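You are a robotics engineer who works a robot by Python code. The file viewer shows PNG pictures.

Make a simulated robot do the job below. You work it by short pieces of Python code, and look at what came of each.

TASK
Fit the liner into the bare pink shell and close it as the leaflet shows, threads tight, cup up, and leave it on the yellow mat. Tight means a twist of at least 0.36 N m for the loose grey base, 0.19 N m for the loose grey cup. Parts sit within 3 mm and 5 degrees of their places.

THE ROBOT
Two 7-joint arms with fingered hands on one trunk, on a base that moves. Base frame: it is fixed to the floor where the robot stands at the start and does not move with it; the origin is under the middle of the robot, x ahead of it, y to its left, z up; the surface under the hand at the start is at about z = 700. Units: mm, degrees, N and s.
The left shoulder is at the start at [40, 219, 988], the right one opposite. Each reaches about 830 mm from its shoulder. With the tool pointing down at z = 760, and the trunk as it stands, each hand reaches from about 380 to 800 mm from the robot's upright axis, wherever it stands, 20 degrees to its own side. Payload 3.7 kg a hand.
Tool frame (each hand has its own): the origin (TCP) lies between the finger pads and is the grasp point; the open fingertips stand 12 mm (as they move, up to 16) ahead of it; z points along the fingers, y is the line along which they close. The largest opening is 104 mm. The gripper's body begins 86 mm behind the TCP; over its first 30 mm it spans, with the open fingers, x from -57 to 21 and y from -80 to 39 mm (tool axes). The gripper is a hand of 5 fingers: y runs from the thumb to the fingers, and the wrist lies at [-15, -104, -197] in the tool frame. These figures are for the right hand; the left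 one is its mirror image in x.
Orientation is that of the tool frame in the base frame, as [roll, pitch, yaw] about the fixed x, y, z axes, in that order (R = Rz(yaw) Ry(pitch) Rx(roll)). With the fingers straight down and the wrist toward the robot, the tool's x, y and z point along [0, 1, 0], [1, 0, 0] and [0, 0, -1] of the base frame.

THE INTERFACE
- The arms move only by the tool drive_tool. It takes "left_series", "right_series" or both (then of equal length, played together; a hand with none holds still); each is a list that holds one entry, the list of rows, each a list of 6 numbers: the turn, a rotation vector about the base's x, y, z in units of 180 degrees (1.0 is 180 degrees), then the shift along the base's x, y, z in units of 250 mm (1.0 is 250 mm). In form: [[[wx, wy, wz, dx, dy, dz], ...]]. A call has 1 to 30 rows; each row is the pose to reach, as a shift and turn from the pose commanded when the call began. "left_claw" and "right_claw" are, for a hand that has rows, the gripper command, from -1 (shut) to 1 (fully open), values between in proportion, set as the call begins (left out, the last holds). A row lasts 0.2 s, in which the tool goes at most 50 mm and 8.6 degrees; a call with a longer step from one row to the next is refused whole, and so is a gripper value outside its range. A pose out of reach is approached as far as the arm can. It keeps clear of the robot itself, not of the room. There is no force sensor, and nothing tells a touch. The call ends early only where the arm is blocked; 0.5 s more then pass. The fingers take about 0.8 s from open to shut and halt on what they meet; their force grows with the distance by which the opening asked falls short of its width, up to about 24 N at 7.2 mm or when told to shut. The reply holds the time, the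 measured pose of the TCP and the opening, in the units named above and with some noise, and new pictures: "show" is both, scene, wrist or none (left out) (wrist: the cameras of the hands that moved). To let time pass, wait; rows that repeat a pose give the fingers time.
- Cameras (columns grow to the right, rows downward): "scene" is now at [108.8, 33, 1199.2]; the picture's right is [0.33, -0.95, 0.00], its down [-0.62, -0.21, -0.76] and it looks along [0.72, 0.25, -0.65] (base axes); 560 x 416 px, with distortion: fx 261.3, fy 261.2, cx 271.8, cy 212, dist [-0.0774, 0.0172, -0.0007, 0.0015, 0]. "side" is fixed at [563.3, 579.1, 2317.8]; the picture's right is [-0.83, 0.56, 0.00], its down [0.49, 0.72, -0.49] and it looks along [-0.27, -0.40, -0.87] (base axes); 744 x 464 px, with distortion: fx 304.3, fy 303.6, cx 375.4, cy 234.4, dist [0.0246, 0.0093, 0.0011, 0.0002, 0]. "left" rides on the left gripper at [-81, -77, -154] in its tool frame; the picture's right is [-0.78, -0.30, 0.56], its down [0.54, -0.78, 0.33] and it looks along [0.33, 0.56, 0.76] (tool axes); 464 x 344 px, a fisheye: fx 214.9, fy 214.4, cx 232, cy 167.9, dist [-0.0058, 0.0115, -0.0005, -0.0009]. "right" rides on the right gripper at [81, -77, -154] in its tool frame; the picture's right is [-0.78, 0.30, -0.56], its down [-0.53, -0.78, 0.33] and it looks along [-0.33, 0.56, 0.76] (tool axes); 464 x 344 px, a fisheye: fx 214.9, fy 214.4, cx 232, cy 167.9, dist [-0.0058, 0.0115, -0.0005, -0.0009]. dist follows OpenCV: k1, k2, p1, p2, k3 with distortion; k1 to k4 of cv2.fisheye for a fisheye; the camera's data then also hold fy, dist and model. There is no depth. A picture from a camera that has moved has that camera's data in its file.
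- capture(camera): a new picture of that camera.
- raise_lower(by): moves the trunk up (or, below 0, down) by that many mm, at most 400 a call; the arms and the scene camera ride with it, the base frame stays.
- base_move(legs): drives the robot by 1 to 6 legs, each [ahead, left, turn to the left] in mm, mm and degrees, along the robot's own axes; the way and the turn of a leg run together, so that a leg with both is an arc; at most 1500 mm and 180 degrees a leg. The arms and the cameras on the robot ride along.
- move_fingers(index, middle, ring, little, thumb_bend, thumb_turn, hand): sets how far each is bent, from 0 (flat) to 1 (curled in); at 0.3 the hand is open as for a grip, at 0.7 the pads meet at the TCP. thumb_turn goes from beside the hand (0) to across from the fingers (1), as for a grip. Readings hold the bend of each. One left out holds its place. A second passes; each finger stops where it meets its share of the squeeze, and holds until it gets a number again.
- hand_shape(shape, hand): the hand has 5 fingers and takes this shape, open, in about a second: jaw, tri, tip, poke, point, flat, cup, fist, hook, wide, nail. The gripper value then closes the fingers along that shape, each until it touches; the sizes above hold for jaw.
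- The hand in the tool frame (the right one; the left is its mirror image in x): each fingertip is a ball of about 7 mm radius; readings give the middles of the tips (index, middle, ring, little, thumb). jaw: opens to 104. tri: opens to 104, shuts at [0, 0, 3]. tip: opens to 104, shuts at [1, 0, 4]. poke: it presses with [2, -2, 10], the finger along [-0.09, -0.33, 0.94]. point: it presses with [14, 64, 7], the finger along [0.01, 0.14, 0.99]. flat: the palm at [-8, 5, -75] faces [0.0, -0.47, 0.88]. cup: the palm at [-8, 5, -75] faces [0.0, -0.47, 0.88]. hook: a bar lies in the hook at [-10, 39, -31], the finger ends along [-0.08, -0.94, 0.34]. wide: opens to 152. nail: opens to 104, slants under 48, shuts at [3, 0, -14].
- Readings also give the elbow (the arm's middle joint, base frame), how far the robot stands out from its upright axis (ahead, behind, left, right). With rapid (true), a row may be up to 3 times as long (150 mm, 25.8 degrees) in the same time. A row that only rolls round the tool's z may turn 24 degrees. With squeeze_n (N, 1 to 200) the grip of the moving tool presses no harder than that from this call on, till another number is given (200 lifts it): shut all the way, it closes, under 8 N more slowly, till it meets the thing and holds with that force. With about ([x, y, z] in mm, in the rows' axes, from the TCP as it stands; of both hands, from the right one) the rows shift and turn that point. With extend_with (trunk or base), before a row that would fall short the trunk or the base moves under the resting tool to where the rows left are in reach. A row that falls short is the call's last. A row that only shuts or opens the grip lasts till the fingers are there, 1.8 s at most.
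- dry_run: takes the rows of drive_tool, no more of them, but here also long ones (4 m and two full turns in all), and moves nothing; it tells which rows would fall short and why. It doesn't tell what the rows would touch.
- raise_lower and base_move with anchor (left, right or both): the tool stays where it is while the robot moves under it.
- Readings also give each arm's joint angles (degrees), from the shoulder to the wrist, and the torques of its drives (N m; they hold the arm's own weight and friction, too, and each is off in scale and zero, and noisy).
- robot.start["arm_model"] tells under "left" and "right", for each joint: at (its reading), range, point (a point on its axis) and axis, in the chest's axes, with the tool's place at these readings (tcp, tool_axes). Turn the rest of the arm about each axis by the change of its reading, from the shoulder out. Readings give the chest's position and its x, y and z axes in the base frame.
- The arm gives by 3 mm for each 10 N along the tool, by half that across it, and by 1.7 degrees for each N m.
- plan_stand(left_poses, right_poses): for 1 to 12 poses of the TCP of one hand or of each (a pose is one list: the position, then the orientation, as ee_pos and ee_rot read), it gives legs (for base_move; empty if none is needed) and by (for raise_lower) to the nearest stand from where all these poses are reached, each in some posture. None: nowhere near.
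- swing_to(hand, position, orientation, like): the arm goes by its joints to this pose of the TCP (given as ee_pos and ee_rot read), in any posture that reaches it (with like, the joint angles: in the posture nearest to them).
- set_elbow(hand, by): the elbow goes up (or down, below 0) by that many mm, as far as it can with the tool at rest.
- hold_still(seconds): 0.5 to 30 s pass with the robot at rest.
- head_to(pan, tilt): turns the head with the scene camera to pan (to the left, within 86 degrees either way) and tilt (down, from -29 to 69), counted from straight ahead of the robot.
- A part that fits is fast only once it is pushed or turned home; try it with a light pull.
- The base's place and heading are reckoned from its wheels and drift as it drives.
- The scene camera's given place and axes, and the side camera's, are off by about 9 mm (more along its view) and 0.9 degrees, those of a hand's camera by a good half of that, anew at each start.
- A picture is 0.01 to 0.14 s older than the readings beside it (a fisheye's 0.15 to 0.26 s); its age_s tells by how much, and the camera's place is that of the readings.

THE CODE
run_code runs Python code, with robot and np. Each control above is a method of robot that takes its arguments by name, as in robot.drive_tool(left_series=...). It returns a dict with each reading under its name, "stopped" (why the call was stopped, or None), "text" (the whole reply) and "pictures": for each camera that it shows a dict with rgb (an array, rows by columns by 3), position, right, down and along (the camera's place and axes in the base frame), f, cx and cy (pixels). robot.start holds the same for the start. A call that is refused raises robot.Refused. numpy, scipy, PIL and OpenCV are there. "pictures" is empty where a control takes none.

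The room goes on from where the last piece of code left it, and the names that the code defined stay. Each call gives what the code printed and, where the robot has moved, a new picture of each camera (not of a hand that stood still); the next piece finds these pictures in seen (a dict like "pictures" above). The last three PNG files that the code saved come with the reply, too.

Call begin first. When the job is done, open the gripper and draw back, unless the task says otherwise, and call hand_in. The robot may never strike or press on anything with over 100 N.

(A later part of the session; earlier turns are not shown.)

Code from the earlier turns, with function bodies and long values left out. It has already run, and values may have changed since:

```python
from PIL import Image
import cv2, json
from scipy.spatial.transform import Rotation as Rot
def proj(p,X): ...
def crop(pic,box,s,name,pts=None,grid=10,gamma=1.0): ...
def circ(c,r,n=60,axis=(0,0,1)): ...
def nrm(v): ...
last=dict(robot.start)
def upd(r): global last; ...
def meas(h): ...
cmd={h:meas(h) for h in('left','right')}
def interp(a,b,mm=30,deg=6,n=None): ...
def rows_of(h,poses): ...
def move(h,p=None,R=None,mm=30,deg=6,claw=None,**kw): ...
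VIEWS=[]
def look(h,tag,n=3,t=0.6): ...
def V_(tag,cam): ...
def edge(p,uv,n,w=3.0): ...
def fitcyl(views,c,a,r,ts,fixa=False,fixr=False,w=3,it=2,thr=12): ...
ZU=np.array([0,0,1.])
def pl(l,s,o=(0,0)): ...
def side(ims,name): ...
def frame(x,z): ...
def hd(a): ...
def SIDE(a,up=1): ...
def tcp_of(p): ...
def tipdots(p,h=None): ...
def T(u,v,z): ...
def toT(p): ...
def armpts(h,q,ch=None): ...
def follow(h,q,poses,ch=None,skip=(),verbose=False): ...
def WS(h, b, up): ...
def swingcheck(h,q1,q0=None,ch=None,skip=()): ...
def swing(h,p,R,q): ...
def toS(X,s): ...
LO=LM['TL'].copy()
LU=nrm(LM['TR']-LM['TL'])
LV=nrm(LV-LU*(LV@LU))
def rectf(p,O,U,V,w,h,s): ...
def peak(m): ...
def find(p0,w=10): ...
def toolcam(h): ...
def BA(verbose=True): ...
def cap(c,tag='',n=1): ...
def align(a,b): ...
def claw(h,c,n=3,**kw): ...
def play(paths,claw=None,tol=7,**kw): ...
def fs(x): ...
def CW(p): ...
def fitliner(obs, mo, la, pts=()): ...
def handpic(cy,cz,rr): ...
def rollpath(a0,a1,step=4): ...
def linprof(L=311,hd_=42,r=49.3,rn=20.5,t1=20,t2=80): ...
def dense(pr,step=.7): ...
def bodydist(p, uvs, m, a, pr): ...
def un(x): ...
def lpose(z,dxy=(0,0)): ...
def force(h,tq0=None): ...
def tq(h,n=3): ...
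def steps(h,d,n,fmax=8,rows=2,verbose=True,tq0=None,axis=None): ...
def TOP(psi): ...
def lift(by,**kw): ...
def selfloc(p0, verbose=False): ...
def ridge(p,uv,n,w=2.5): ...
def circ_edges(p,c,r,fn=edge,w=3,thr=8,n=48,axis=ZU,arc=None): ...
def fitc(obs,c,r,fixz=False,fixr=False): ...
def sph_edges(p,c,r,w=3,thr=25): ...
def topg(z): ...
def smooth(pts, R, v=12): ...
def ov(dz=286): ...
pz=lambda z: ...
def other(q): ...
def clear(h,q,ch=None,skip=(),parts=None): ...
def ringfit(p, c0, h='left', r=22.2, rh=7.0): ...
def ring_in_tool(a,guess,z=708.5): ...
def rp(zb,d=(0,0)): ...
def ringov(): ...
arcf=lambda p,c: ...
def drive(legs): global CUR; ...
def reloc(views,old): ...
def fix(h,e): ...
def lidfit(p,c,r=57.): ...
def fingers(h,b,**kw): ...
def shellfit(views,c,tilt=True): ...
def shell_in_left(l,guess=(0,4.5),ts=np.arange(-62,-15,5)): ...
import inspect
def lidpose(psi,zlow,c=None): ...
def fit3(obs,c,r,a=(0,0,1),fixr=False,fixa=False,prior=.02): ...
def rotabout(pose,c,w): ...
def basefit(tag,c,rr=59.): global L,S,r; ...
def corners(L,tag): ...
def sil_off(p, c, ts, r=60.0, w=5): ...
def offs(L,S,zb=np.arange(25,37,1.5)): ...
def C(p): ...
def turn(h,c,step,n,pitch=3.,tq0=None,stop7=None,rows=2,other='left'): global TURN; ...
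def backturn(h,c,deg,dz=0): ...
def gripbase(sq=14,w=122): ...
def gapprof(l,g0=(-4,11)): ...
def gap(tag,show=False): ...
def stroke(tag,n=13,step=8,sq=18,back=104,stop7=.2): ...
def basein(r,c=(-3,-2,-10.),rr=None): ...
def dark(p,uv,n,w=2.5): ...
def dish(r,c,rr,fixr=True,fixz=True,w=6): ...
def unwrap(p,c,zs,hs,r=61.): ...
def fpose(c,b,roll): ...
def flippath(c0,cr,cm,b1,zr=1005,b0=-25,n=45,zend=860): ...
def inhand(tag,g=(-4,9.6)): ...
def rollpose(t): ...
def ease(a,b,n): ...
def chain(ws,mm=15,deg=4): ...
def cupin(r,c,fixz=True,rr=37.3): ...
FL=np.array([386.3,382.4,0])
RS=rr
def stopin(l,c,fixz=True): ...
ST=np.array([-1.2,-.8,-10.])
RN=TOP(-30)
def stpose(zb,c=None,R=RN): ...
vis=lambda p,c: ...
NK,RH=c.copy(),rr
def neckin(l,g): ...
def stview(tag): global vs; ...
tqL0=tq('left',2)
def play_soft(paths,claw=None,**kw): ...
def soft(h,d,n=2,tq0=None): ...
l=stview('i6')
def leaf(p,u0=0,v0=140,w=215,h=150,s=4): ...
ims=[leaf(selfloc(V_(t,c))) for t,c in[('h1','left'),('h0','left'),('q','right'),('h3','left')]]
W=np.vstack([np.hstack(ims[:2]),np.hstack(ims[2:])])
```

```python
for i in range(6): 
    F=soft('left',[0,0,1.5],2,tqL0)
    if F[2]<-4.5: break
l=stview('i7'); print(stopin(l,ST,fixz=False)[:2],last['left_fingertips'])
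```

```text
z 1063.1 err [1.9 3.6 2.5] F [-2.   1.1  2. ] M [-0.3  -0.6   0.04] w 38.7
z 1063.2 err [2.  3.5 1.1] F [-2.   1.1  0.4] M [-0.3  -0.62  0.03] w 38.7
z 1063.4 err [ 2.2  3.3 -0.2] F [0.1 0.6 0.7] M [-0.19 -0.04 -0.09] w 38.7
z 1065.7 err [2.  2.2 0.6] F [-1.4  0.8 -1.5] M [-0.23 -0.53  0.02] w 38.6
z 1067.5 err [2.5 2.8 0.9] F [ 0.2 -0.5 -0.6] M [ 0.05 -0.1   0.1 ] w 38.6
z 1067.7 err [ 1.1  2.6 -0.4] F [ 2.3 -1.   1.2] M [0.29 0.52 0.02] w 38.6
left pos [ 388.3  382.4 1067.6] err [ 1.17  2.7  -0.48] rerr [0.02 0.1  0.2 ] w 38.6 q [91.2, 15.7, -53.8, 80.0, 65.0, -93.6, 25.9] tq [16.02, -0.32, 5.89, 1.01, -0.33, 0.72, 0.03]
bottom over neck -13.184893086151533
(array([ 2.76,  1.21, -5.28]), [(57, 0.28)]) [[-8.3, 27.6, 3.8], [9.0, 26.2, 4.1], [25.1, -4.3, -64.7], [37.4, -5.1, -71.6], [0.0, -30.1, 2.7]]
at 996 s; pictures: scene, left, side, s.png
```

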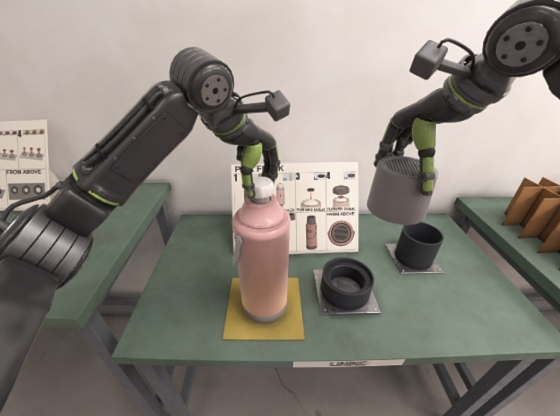

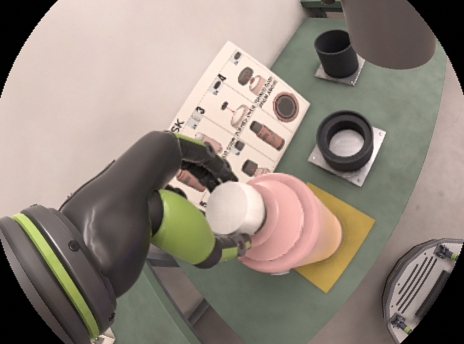

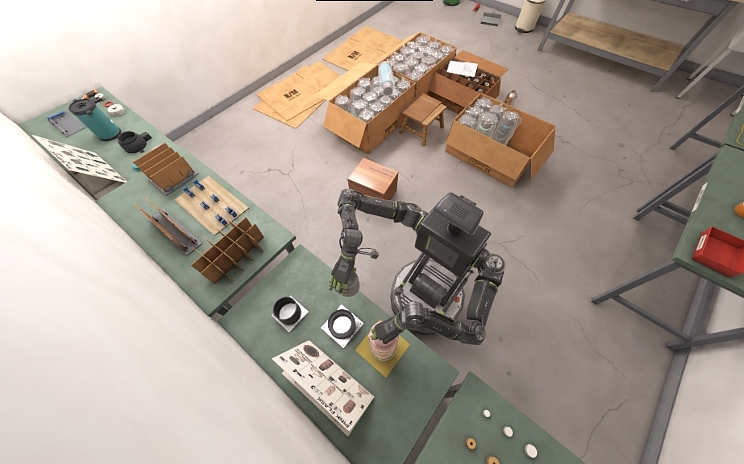

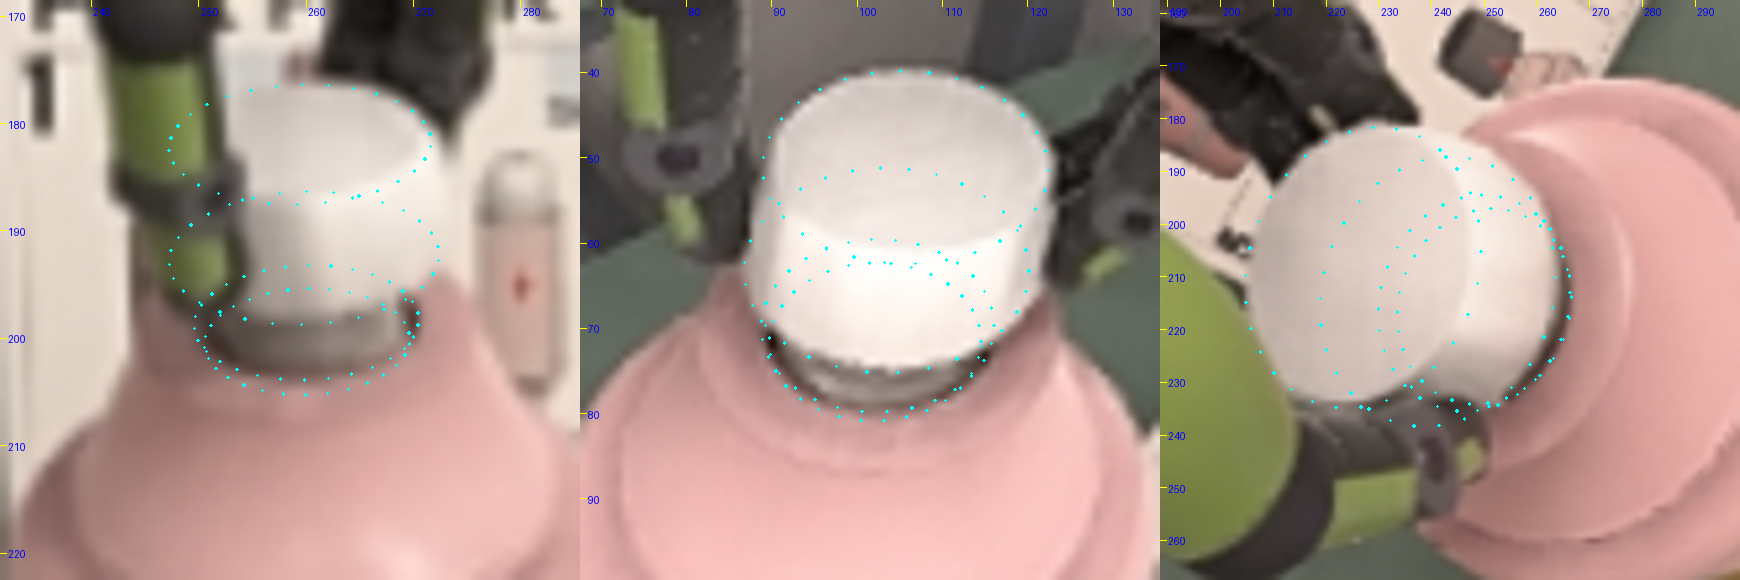

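```python
move('left',cmd['left'][0]+[0,0,45],mm=5)
l=look('left','j0',6); s=cap('scene','j0',6); r=cap('right','j0',6); vs=[selfloc(s),selfloc(r),selfloc(l)]
pm,Rm=meas('left'); zb=pm[2]-40-NK[2]
ims=[]
for p in vs[:2]:
    u,v=proj(p,NK+[0,0,zb])[0]; w=int(60*p['f']/np.linalg.norm(p['position']-NK)); ims.append(crop(p,(int(u)-int(w*.7),int(v)-w,int(u)+int(w*.7),int(v)+w),450/w,None))
side(ims,'s.png')
move('left',cmd['left'][0]+Rm@np.array([45,40,0.])+[0,0,5],mm=12)
l2=look('left','j1',6); L2=selfloc(l2); r2=cap('right','j1',6); R2=selfloc(r2); s2=cap('scene','j1',6); S2=selfloc(s2)
ims=[]
for p in (S2,R2,L2):
    u,v=proj(p,NK)[0]; w=int(36*p['f']/np.linalg.norm(p['position']-NK)); ims.append(crop(p,(int(u)-w,int(v)-w,int(u)+w,int(v)+w),290/w,None,pts=np.r_[circ(NK,RH,24),circ(NK-[0,0,9],18,24)]))
side(ims,'n.png')
```

```text
left pos [ 389.4  382.8 1112.9] err [ 2.27  3.1  -0.18] rerr [0.  0.  0.2] w 38.0 q [96.8, 13.0, -52.1, 73.5, 66.7, -96.5, 23.5] tq [16.0, 0.27, 5.49, 0.99, -0.3, 0.75, 0.06]
left pos [ 439.4  417.  1117.2] err [ 3.29  2.28 -0.88] rerr [0.  0.  0.1] w 37.6 q [99.7, 9.3, -52.2, 55.2, 65.6, -91.3, 10.8] tq [16.87, 0.68, 4.75, 2.03, -0.15, 0.75, 0.06]
at 1001 s; pictures: scene, left, side, s.png, n.png
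```

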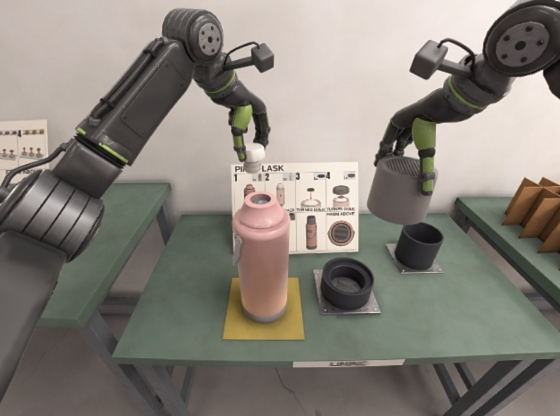

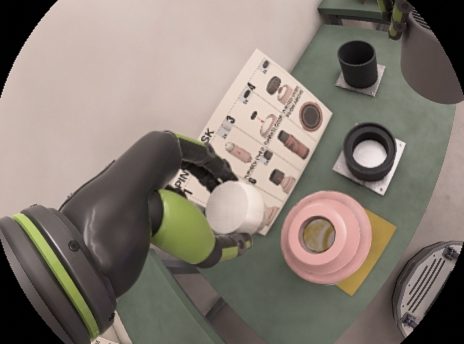

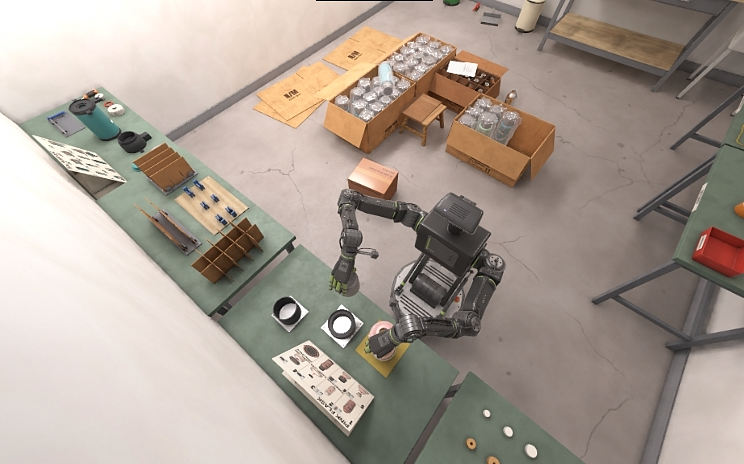

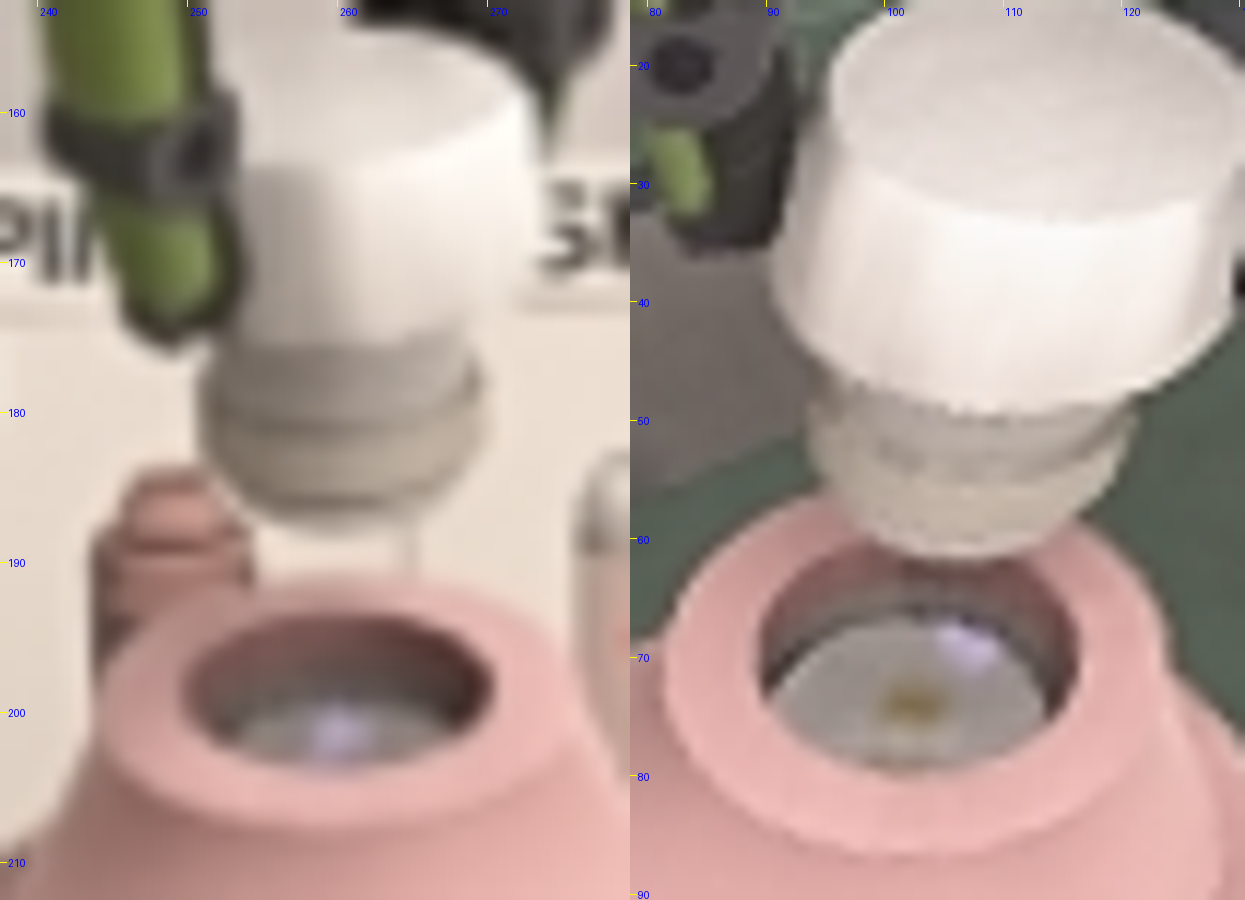

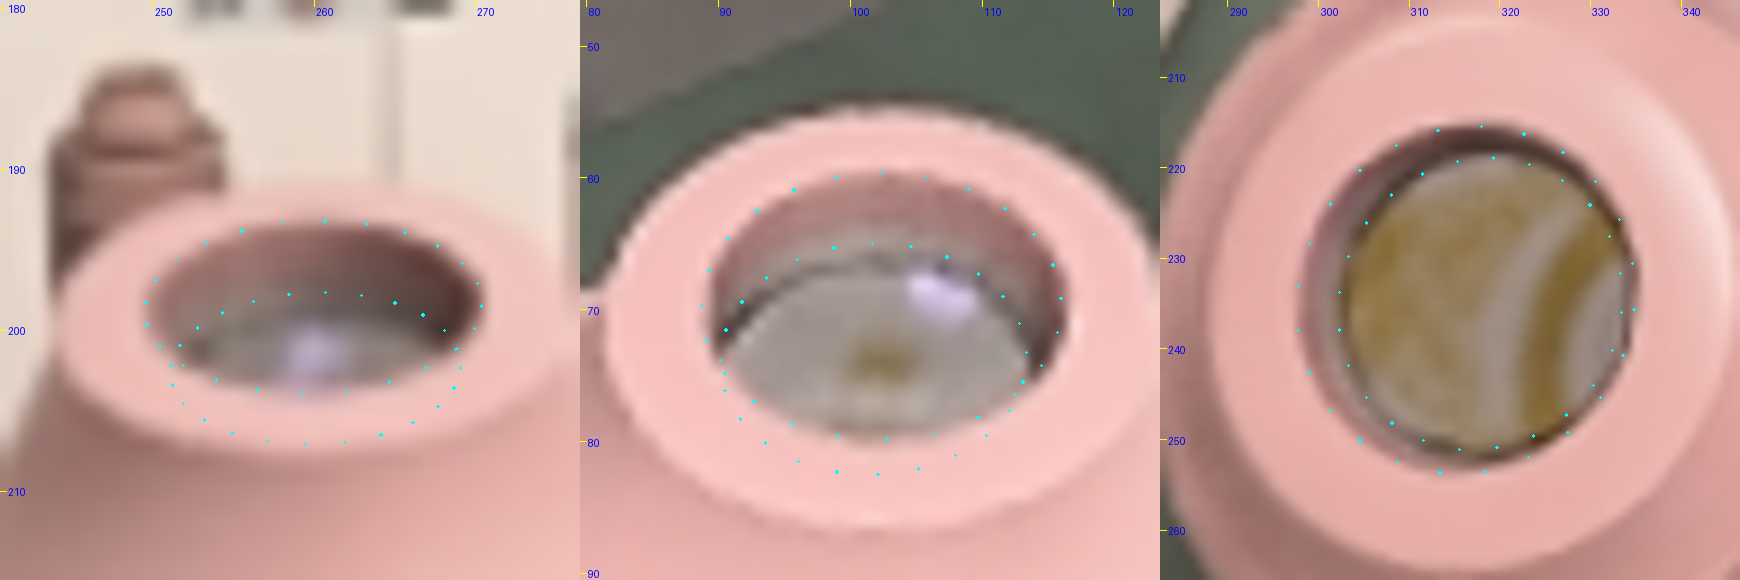

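```python
X6=LO+164*LU+250*LV; nL=np.cross(LU,LV)
cand=[]
for i,p in enumerate(VIEWS):
    if p['cam'] not in('left','right'): continue
    q=C(p); X=toS(X6,p['stand']); d=X-q['position']; D_=np.linalg.norm(d); uv=proj(q,X)[0]
    if d@q['along']<0 or np.hypot(uv[0]-232,uv[1]-168)>232 or not(10<uv[0]<454 and 10<uv[1]<334): continue
    cand.append((D_/np.sqrt(abs(nrm(d)@nL)),i))
cand.sort(); ims=[]; G6=[]
for sc,i in cand[:40]:
    p=VIEWS[i]; q=C(p); g=rectf(q,LO+125*LU+205*LV,LU,LV,80,85,8)
    if g[500:600,250:380,0].mean()>120 and g[150:250,250:380].mean()<130 and g[300:400,10:60].mean()>130: G6.append((sc,i,g))
print([(round(a),VIEWS[i]['tag'],VIEWS[i]['cam']) for a,i,g in G6])
W=[cv2.resize(g,(427,453),interpolation=cv2.INTER_AREA) for a,i,g in G6[:8]]; W+= [W[0]*0]*(8-len(W))
Image.fromarray(np.vstack([np.hstack(W[:4]),np.hstack(W[4:])]).clip(0,255).astype(np.uint8)).save('lf.png')
```

```text
[(349, 'h2', 'left'), (355, 'h4', 'left'), (375, 'h1', 'left'), (401, 'l2', 'left'), (401, 'l2', 'left'), (410, 'a3', 'left'), (410, 'a2', 'left'), (411, 'b0', 'left'), (422, 'b2', 'left'), (422, 'b1', 'left'), (433, 'z6', 'left'), (433, 'z8', 'left'), (433, 'z7', 'left'), (435, 'l24', 'left'), (436, 'a', 'left'), (436, 'l25', 'left'), (436, 'z4', 'left'), (436, 'z2', 'left'), (436, 'l23', 'left'), (436, 'q', 'left'), (436, 'm', 'left'), (437, 'u1', 'left'), (437, 't', 'left'), (437, 'm', 'left'), (437, 'u0', 'left'), (437, 'v1', 'left'), (437, 'p', 'left'), (437, 'w0', 'left'), (437, 'u2', 'left'), (437, 'h', 'left'), (437, 'i', 'left'), (437, 'e', 'left'), (437, 'i', 'left'), (437, 'j', 'left'), (437, 'n', 'left'), (437, 'm', 'left'), (437, 'a1', 'left'), (437, 'z0', 'left')]
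at 1001 s; pictures: lf.png
```

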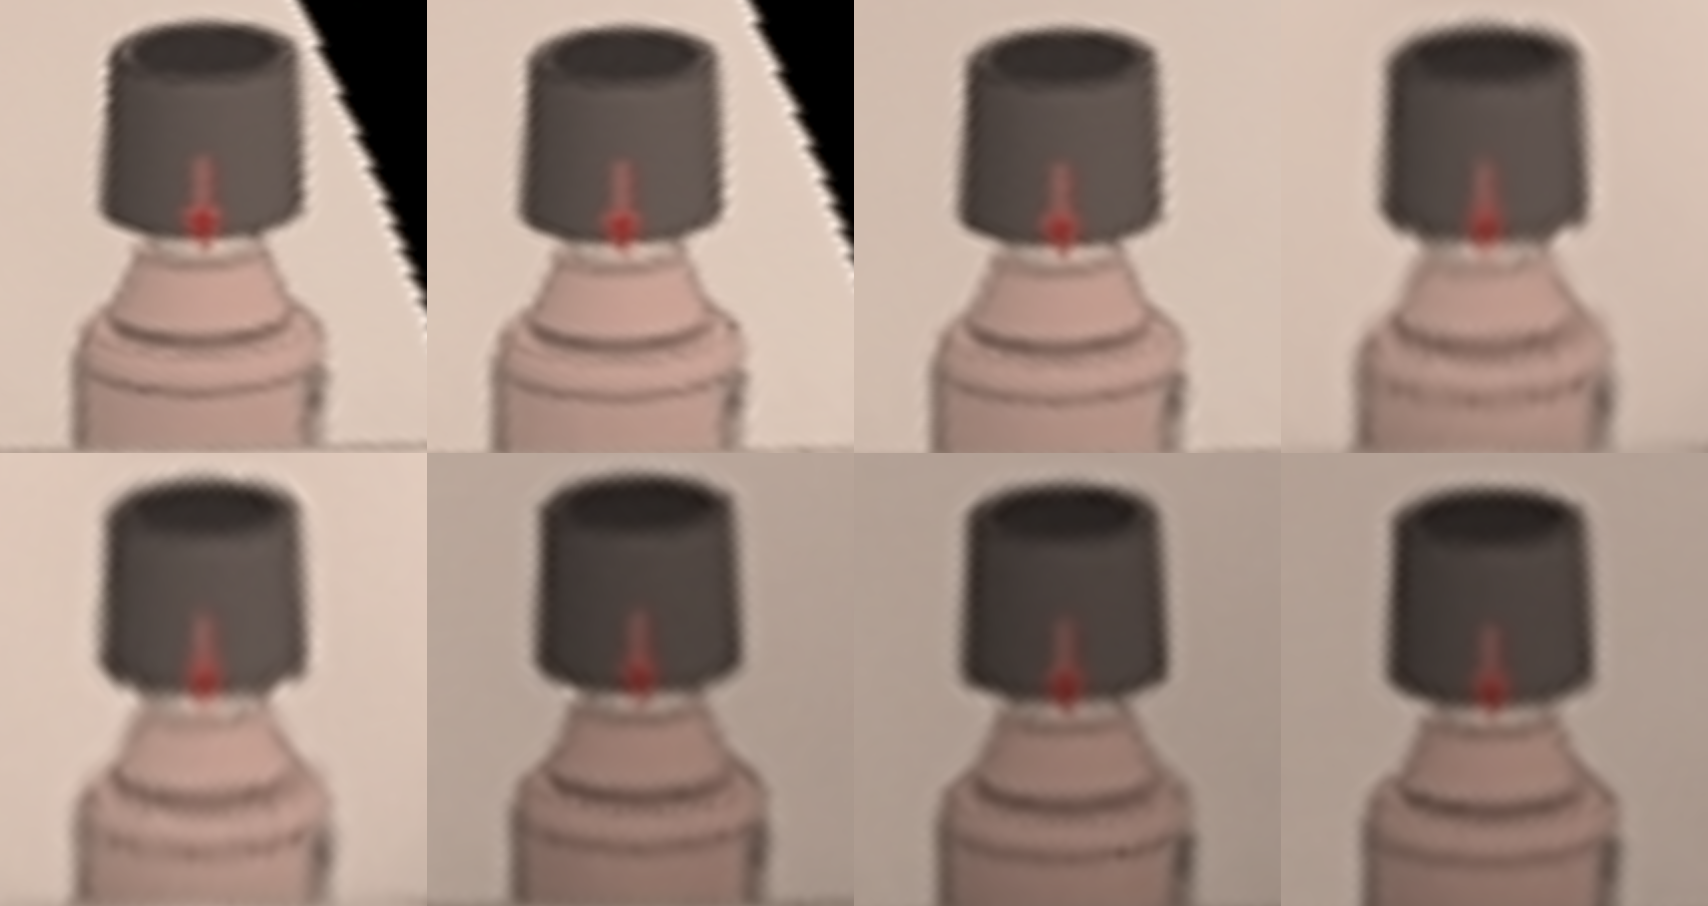

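```python
def stopaxis(vs,top):
    c=np.array(top,float); a=ZU.copy().astype(float)
    for it in range(3):
        obs=[(p,circ_edges(p,c,RS,edge,2,4,48,a,arc=(lambda X,p=p:(X-c)@np.cross(ZU,c-p['position'])<0.5*RS*np.linalg.norm((c-p['position'])[:2])) if p['cam']=='scene' else None)) for p in vs]
        c,a,_,rep=fit3(obs,c,RS,a,fixr=True)
    print('top',c.round(1),'normal tilt',np.degrees(a[:2]).round(1),rep)
    return c,a
vs=[selfloc(V_('j0',k)) for k in('scene','right','left')]
top0=np.array([389.4,382.8,1112.9])+RN@np.array([.5,-.5,-10])
c,a=stopaxis(vs,top0)
cp=fitcyl(vs[:2],c-[0,0,41],[0,0,1],17.8,np.arange(-1.5,1.6,.5),fixa=True,w=2.5,it=3,thr=5); print(cp, 'tilt',np.degrees((c-cp[0])[:2]/41))
ax=nrm(c-cp[0])
P_=np.r_[circ(c,RS,30,ax),circ(c-ax*23,24.5,30,ax),circ(c-ax*40,18.3,30,ax),circ(c-ax*50,15.5,30,ax)]
ims=[]
for p in vs:
    u,v=proj(p,c-[0,0,25])[0]; w=int(45*p['f']/np.linalg.norm(p['position']-c)); ims.append(crop(p,(int(u)-w,int(v)-w,int(u)+w,int(v)+w),290/w,None,pts=P_))
side(ims,'s.png')
```

```text
top [ 388.4  381.9 1123.6] normal tilt [1.6 3.3] [(30, 0.12), (47, 0.21), (45, 0.37)]
(array([ 389.87,  381.89, 1082.63]), array([0., 0., 1.]), np.float64(18.066264311494542), [(14, 0.15), (10, 0.35)]) tilt [-2.1  -0.04]
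at 1001 s; pictures: s.png
```

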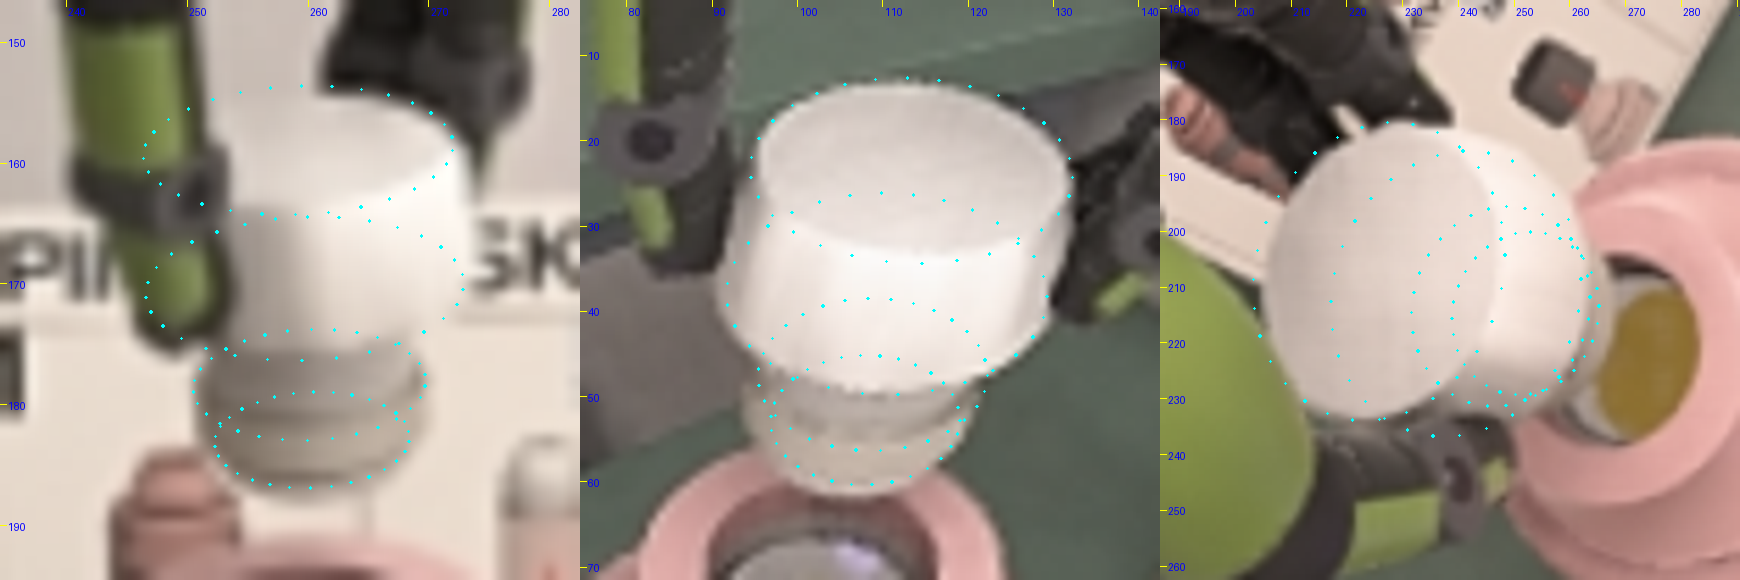

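```python
aS=nrm([np.radians(1.3),np.radians(2.7),1]); plug=np.array([387.6,380.3,1082.6])
PL=RN.T@(plug-np.array([389.4,382.8,1112.9])); AS=RN.T@aS; print(PL,AS)
EL=np.array([2.2,2.9,0])
def stpose2(psi,zplug,d=(0,0)):
    R=TOP(psi); R=Rot.from_rotvec(np.cross(R@AS,ZU)).as_matrix()@R
    return np.array([NK[0]+d[0],NK[1]+d[1],zplug])-EL-R@PL,R
q0=np.array(last['left_joint angles'])
for ps in([-10,-10,-80],[0,0,-90]):
    q,mm,cl,Q=follow('left',q0,chain([cmd['left'],stpose2(ps[0],1085),stpose2(ps[1],1030),stpose2(ps[2],1030)]),skip=('flask',)); print(ps,q,mm,cl)
move('left',*stpose2(-10,1085),mm=10,deg=3); move('left',*stpose2(-10,1054),mm=5)
def stview(tag):
    global vs
    l=look('left',tag,4); s=cap('scene',tag,4); r=cap('right',tag,4); vs=[selfloc(s),selfloc(r),selfloc(l)]; pm,Rm=meas('left'); pp=pm+Rm@PL; zb=pp[2]-9-NK[2]; print('plug',pp-NK,'bottom over neck %.1f'%zb)
    P_=np.r_[circ(NK,RH,30),circ(NK+[0,0,zb+10],18.3,30),circ(NK+[0,0,zb+27],24.5,30),circ(NK+[0,0,zb+50],23.2,30)]
    ims=[]
    for p in vs:
        u,v=proj(p,NK+[0,0,zb+22])[0]; w=int(48*p['f']/np.linalg.norm(p['position']-NK)); ims.append(crop(p,(int(u)-w,int(v)-w,int(u)+w,int(v)+w),290/w,None,pts=P_))
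    side(ims,'s.png'); stopaxis(vs,NK+[0,0,zb+50]); return l
l=stview('k0')
```

```text
[-2.84 -1.19 30.3 ] [ 0.05  0.01 -1.  ]
[-10, -10, -80] [ 89.58  13.26 -47.76  63.75  87.53 -93.43 -31.08] 11.00821564699919 (198, 'upper', 'tableL')
[0, 0, -90] [ 90.97  10.78 -47.34  56.5   91.39 -96.95 -43.04] 6.917048807749254 (199, 'upper', 'tableL')
left pos [ 386.9  383.5 1086.4] err [1.85 2.58 1.98] rerr [-0.03  0.06  0.09] w 36.8 q [99.6, 14.2, -64.1, 80.5, 61.7, -98.5, 47.5] tq [15.79, -0.29, 6.15, -0.14, -0.61, 0.53, 0.03]
plug [-0.38 -0.34 15.2 ] bottom over neck 6.2
top [ 385.   381.6 1096.1] normal tilt [0.7 0.6] [(25, 0.26), (44, 0.26), (47, 0.38)]
at 1005 s; pictures: scene, left, side, s.png
```

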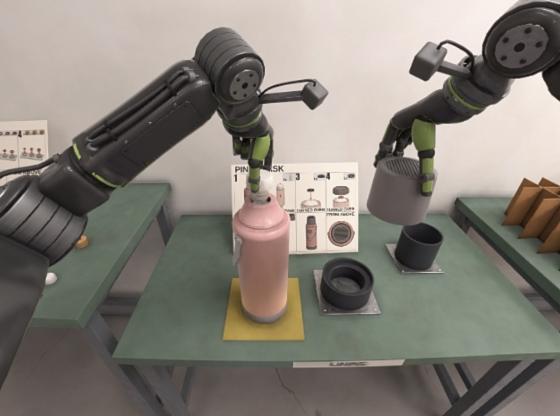

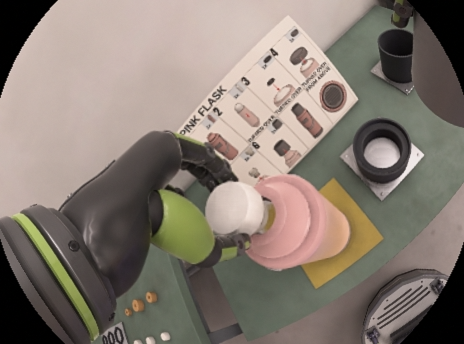

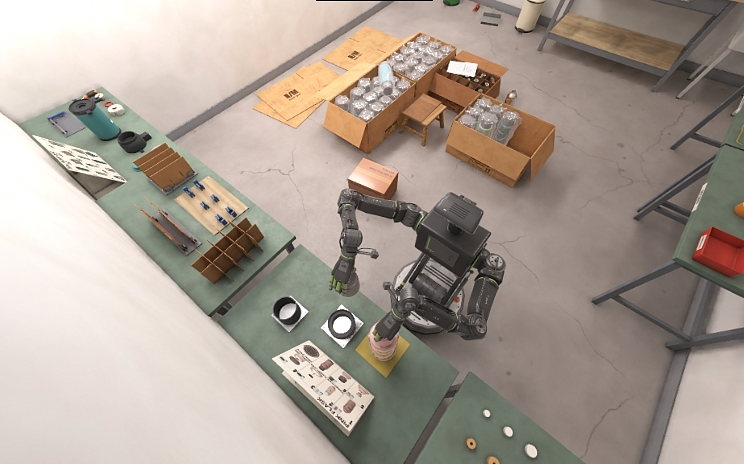

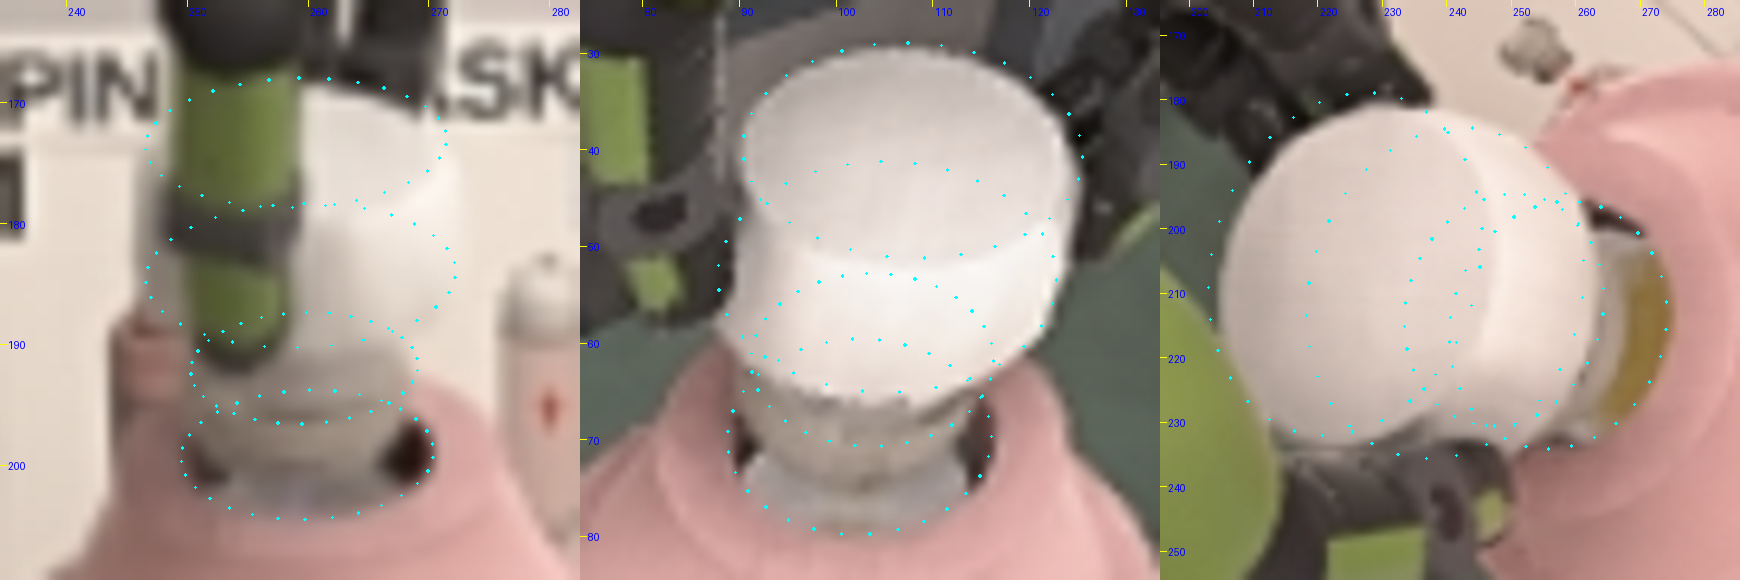

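```python
move('left',cmd['left'][0]+[1.6,0.3,-16],mm=3)
tqL0=tq('left',2)
for i in range(14):
    F=soft('left',[0,0,-1.5],2,tqL0)
    if F[2]>9: break
l=stview('k1')
AXS=cmd['left'][0]+cmd['left'][1]@PL
for i in range(8):
    play_soft({'left':[rotabout(cmd['left'],AXS,[0,0,-4*k]) for k in(1,2)]}); p,R=meas('left')
    print(8*(i+1),'z %.1f'%p[2],(p-cmd['left'][0]).round(1),np.degrees(Rot.from_matrix(R@cmd['left'][1].T).as_rotvec()).round(1),last['left_joint torques'])
    if abs(last['left_joint torques'][6]-tqL0[6])>.35: break
Image.open('s.png').save('s0.png'); l=stview('k2')
```

```text
z 1073.4 err [1.  1.6 6.5] F [-1.6  0.6 -0. ] M [-0.11 -0.36 -0.07] w 37.4
z 1073.2 err [0.9 0.4 7.8] F [ 2.2 -2.1  3.8] M [0.36 0.74 0.28] w 37.4
z 1073.0 err [ 0.2 -0.2  9.1] F [-0.2  0.1  2.7] M [ 0.    0.04 -0.05] w 37.4
z 1070.8 err [1.  1.4 8.4] F [ 2.4 -2.   4.9] M [0.46 0.78 0.26] w 37.4
z 1063.3 err [0.7 1.9 2.4] F [ 2.9 -1.  -3.3] M [0.21 0.87 0.23] w 36.9
z 1062.8 err [0.9 1.5 3.4] F [-0.2  1.4 -3.6] M [-0.19 -0.01 -0.05] w 36.9
z 1063.0 err [2.  0.7 5.1] F [ 1.5 -0.4 -1. ] M [0.2  0.19 0.19] w 36.7
z 1062.7 err [2.4 0.8 6.3] F [ 2.9 -0.5  0.9] M [0.22 0.57 0.2 ] w 36.5
z 1061.9 err [2.2 1.4 7. ] F [3.1 0.2 3.1] M [0.05 0.69 0.03] w 36.5
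z 1060.9 err [0.6 1.  7.5] F [ 2.9 -0.8  4.9] M [0.29 0.79 0.19] w 36.7
z 1060.9 err [0.6 1.  9. ] F [0.2 0.7 3. ] M [-0.02 -0.03  0.03] w 36.7
z 1060.8 err [ 0.4  1.3 10.4] F [ 2.  -0.9  6.3] M [0.21 0.29 0.22] w 36.9
z 1058.9 err [ 1.6  0.7 10. ] F [1.  1.  9.1] M [-0.05  0.13  0.02] w 37.9
left pos [ 388.4  382.  1058.5] err [1.75 0.78 9.58] rerr [-0.06 -0.45 -0.04] w 38.9 q [96.2, 15.3, -64.9, 83.4, 59.4, -96.5, 49.1] tq [6.73, -0.11, 0.3, -0.33, 0.85, -0.98, -0.14]
plug [  1.38  -1.86 -12.7 ] bottom over neck -21.7
top [ 388.1  379.6 1069.6] normal tilt [ 1.8 -7.2] [(27, 0.35), (41, 0.19), (39, 0.2)]
8 z 1060.0 [ 2.5  3.4 11.1] [-0.1 -0.5  1. ] [7.31, -1.14, 1.18, -0.15, 0.74, -0.16, -0.32]
16 z 1057.9 [1.5 2.8 9. ] [-0.1 -0.5  0.8] [7.76, 0.06, 1.19, -0.55, 0.34, -0.27, -0.27]
24 z 1058.1 [1.1 2.7 9.2] [-0.1 -0.5  0.8] [8.87, -0.95, 1.39, 0.38, 0.46, -0.47, -0.34]
32 z 1057.3 [1.8 0.8 8.4] [-0.4 -0.5  0.9] [7.95, -0.22, 0.75, 0.38, 0.37, -0.57, -0.4]
left pos [ 388.9  381.3 1057.3] err [1.61 0.65 8.38] rerr [-0.37 -0.53  0.95] w 39.6 q [91.9, 19.4, -59.4, 81.0, 72.3, -85.3, 15.6] tq [8.36, -0.38, 0.83, 0.3, 0.28, -0.57, -0.44]
plug [  1.31  -2.17 -13.91] bottom over neck -22.9
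top [ 385.8  377.1 1068.4] normal tilt [-3.3 -8.4] [(24, 0.24), (35, 0.12), (26, 0.49)]
at 1021 s; pictures: scene, left, side, s0.png, s.png
```

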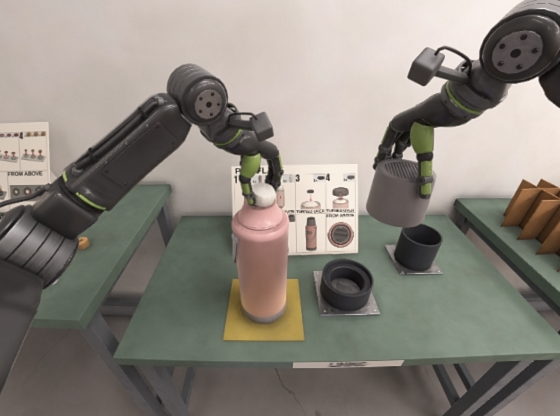

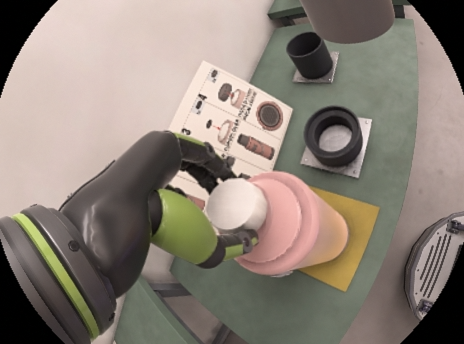

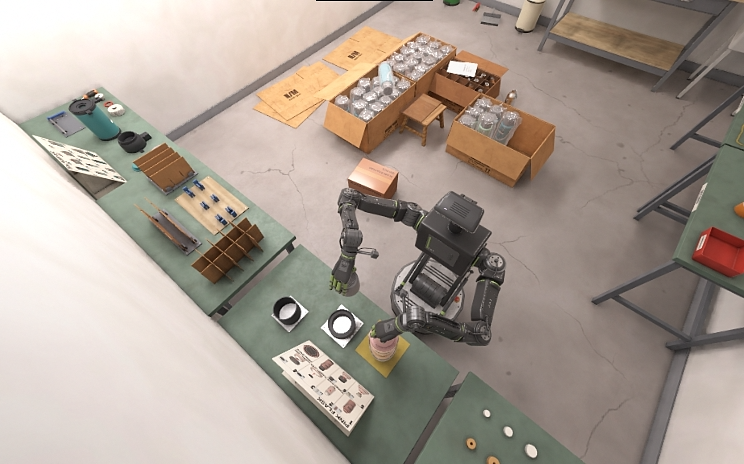

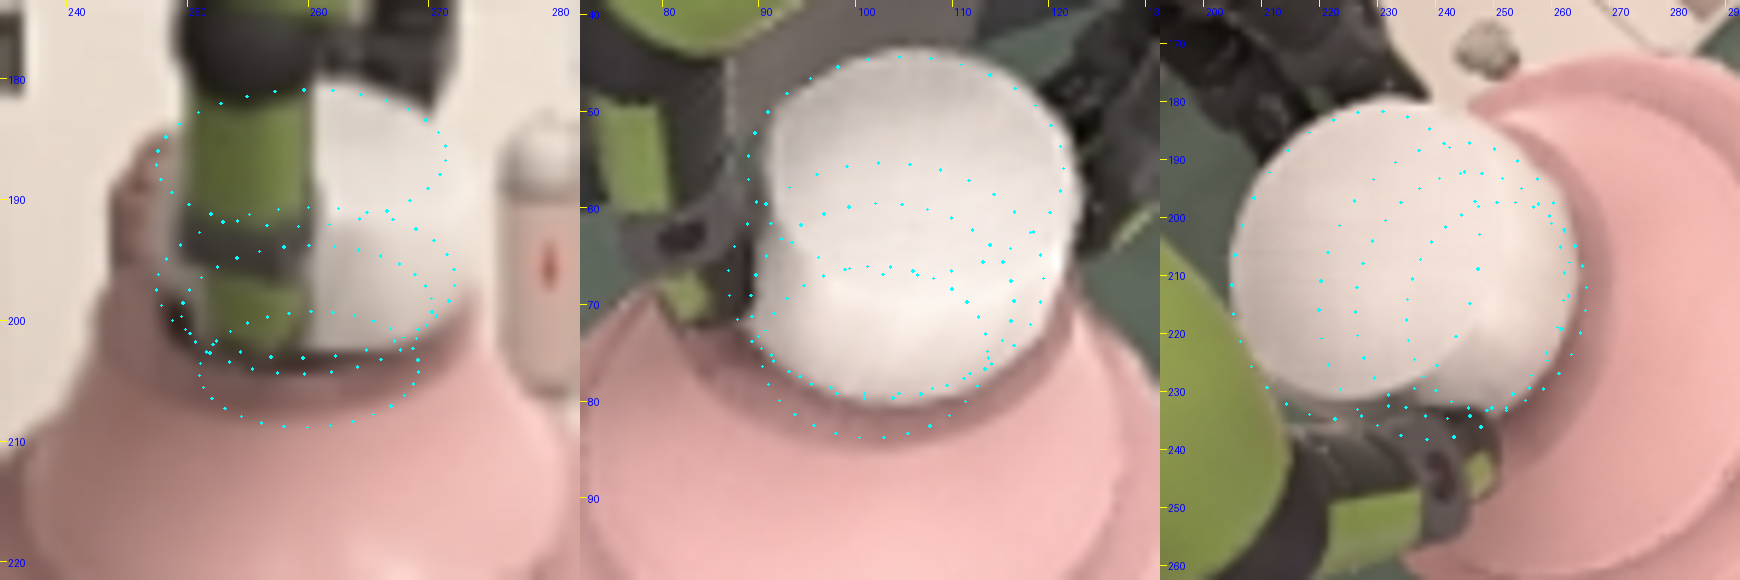

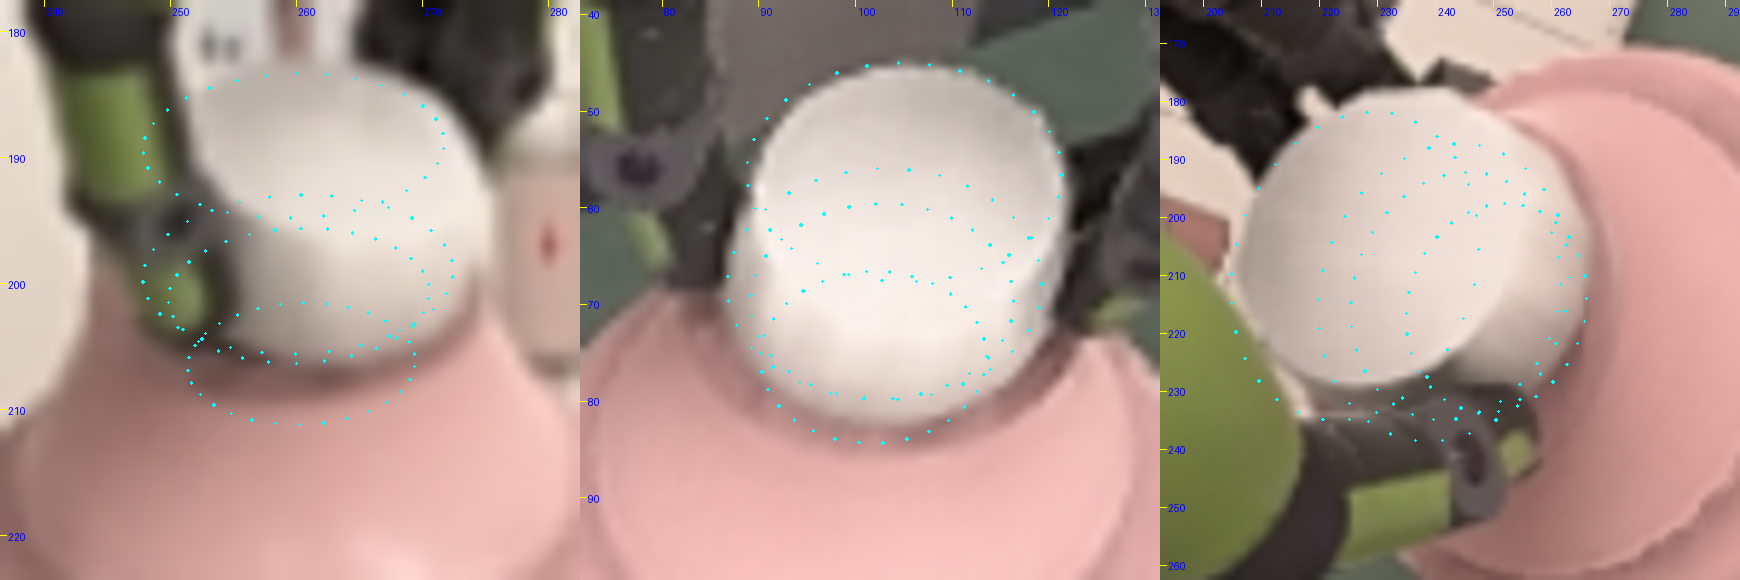

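```python
play_soft({'left':[rotabout(cmd['left'],AXS,[0,0,1.5*k]) for k in(1,2)]})
tqF=np.array([16.0,0.1,5.6,1.5,-0.1,0.72,0.03])
for i in range(3): soft('left',[0,0,1.8],2,tqF)
l=stview('k3'); print(last['left_fingertips'])
print(fitcyl(vs[:2],[FL[0],FL[1],866],[0,0,1],60,np.r_[np.arange(-110,-50,6),np.arange(60,105,5)],fixr=True,w=4,it=3,thr=10))
side([crop(V_('k0','scene'),(215,170,310,350),5,None),crop(vs[0],(215,170,310,350),5,None)],'f.png')
```

```text
z 1058.5 err [1.6 2.1 7.8] F [-5.9 -0.8 10.8] M [-0.08 -0.93  0.47] w 39.6
z 1057.2 err [2.3 2.3 4.7] F [-4.8 -1.1  9. ] M [ 0.11 -0.64  0.45] w 39.1
z 1057.5 err [2.6 2.4 3.2] F [-7.3  0.2  3.9] M [-0.23 -1.33  0.35] w 38.8
left pos [ 389.7  383.2 1057.5] err [2.46 2.48 3.18] rerr [-0.05 -0.35  0.37] w 38.8 q [92.3, 19.2, -59.8, 81.5, 71.0, -86.1, 18.3] tq [12.02, -0.24, 3.71, 0.22, -0.1, 0.33, -0.13]
plug [  2.05  -0.15 -13.71] bottom over neck -22.7
top [ 386.6  379.1 1068.8] normal tilt [ -3.3 -12.7] [(26, 0.15), (43, 0.14), (40, 0.25)]
[[-7.7, 28.5, 4.0], [8.6, 25.7, 2.7], [25.1, -4.3, -64.7], [37.4, -5.1, -71.6], [-1.7, -30.5, 2.1]]
(array([388.93, 388.15, 866.  ]), array([0., 0., 1.]), 60, [(30, 0.29), (38, 0.25)])
at 1024 s; pictures: scene, side, s.png, f.png
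```

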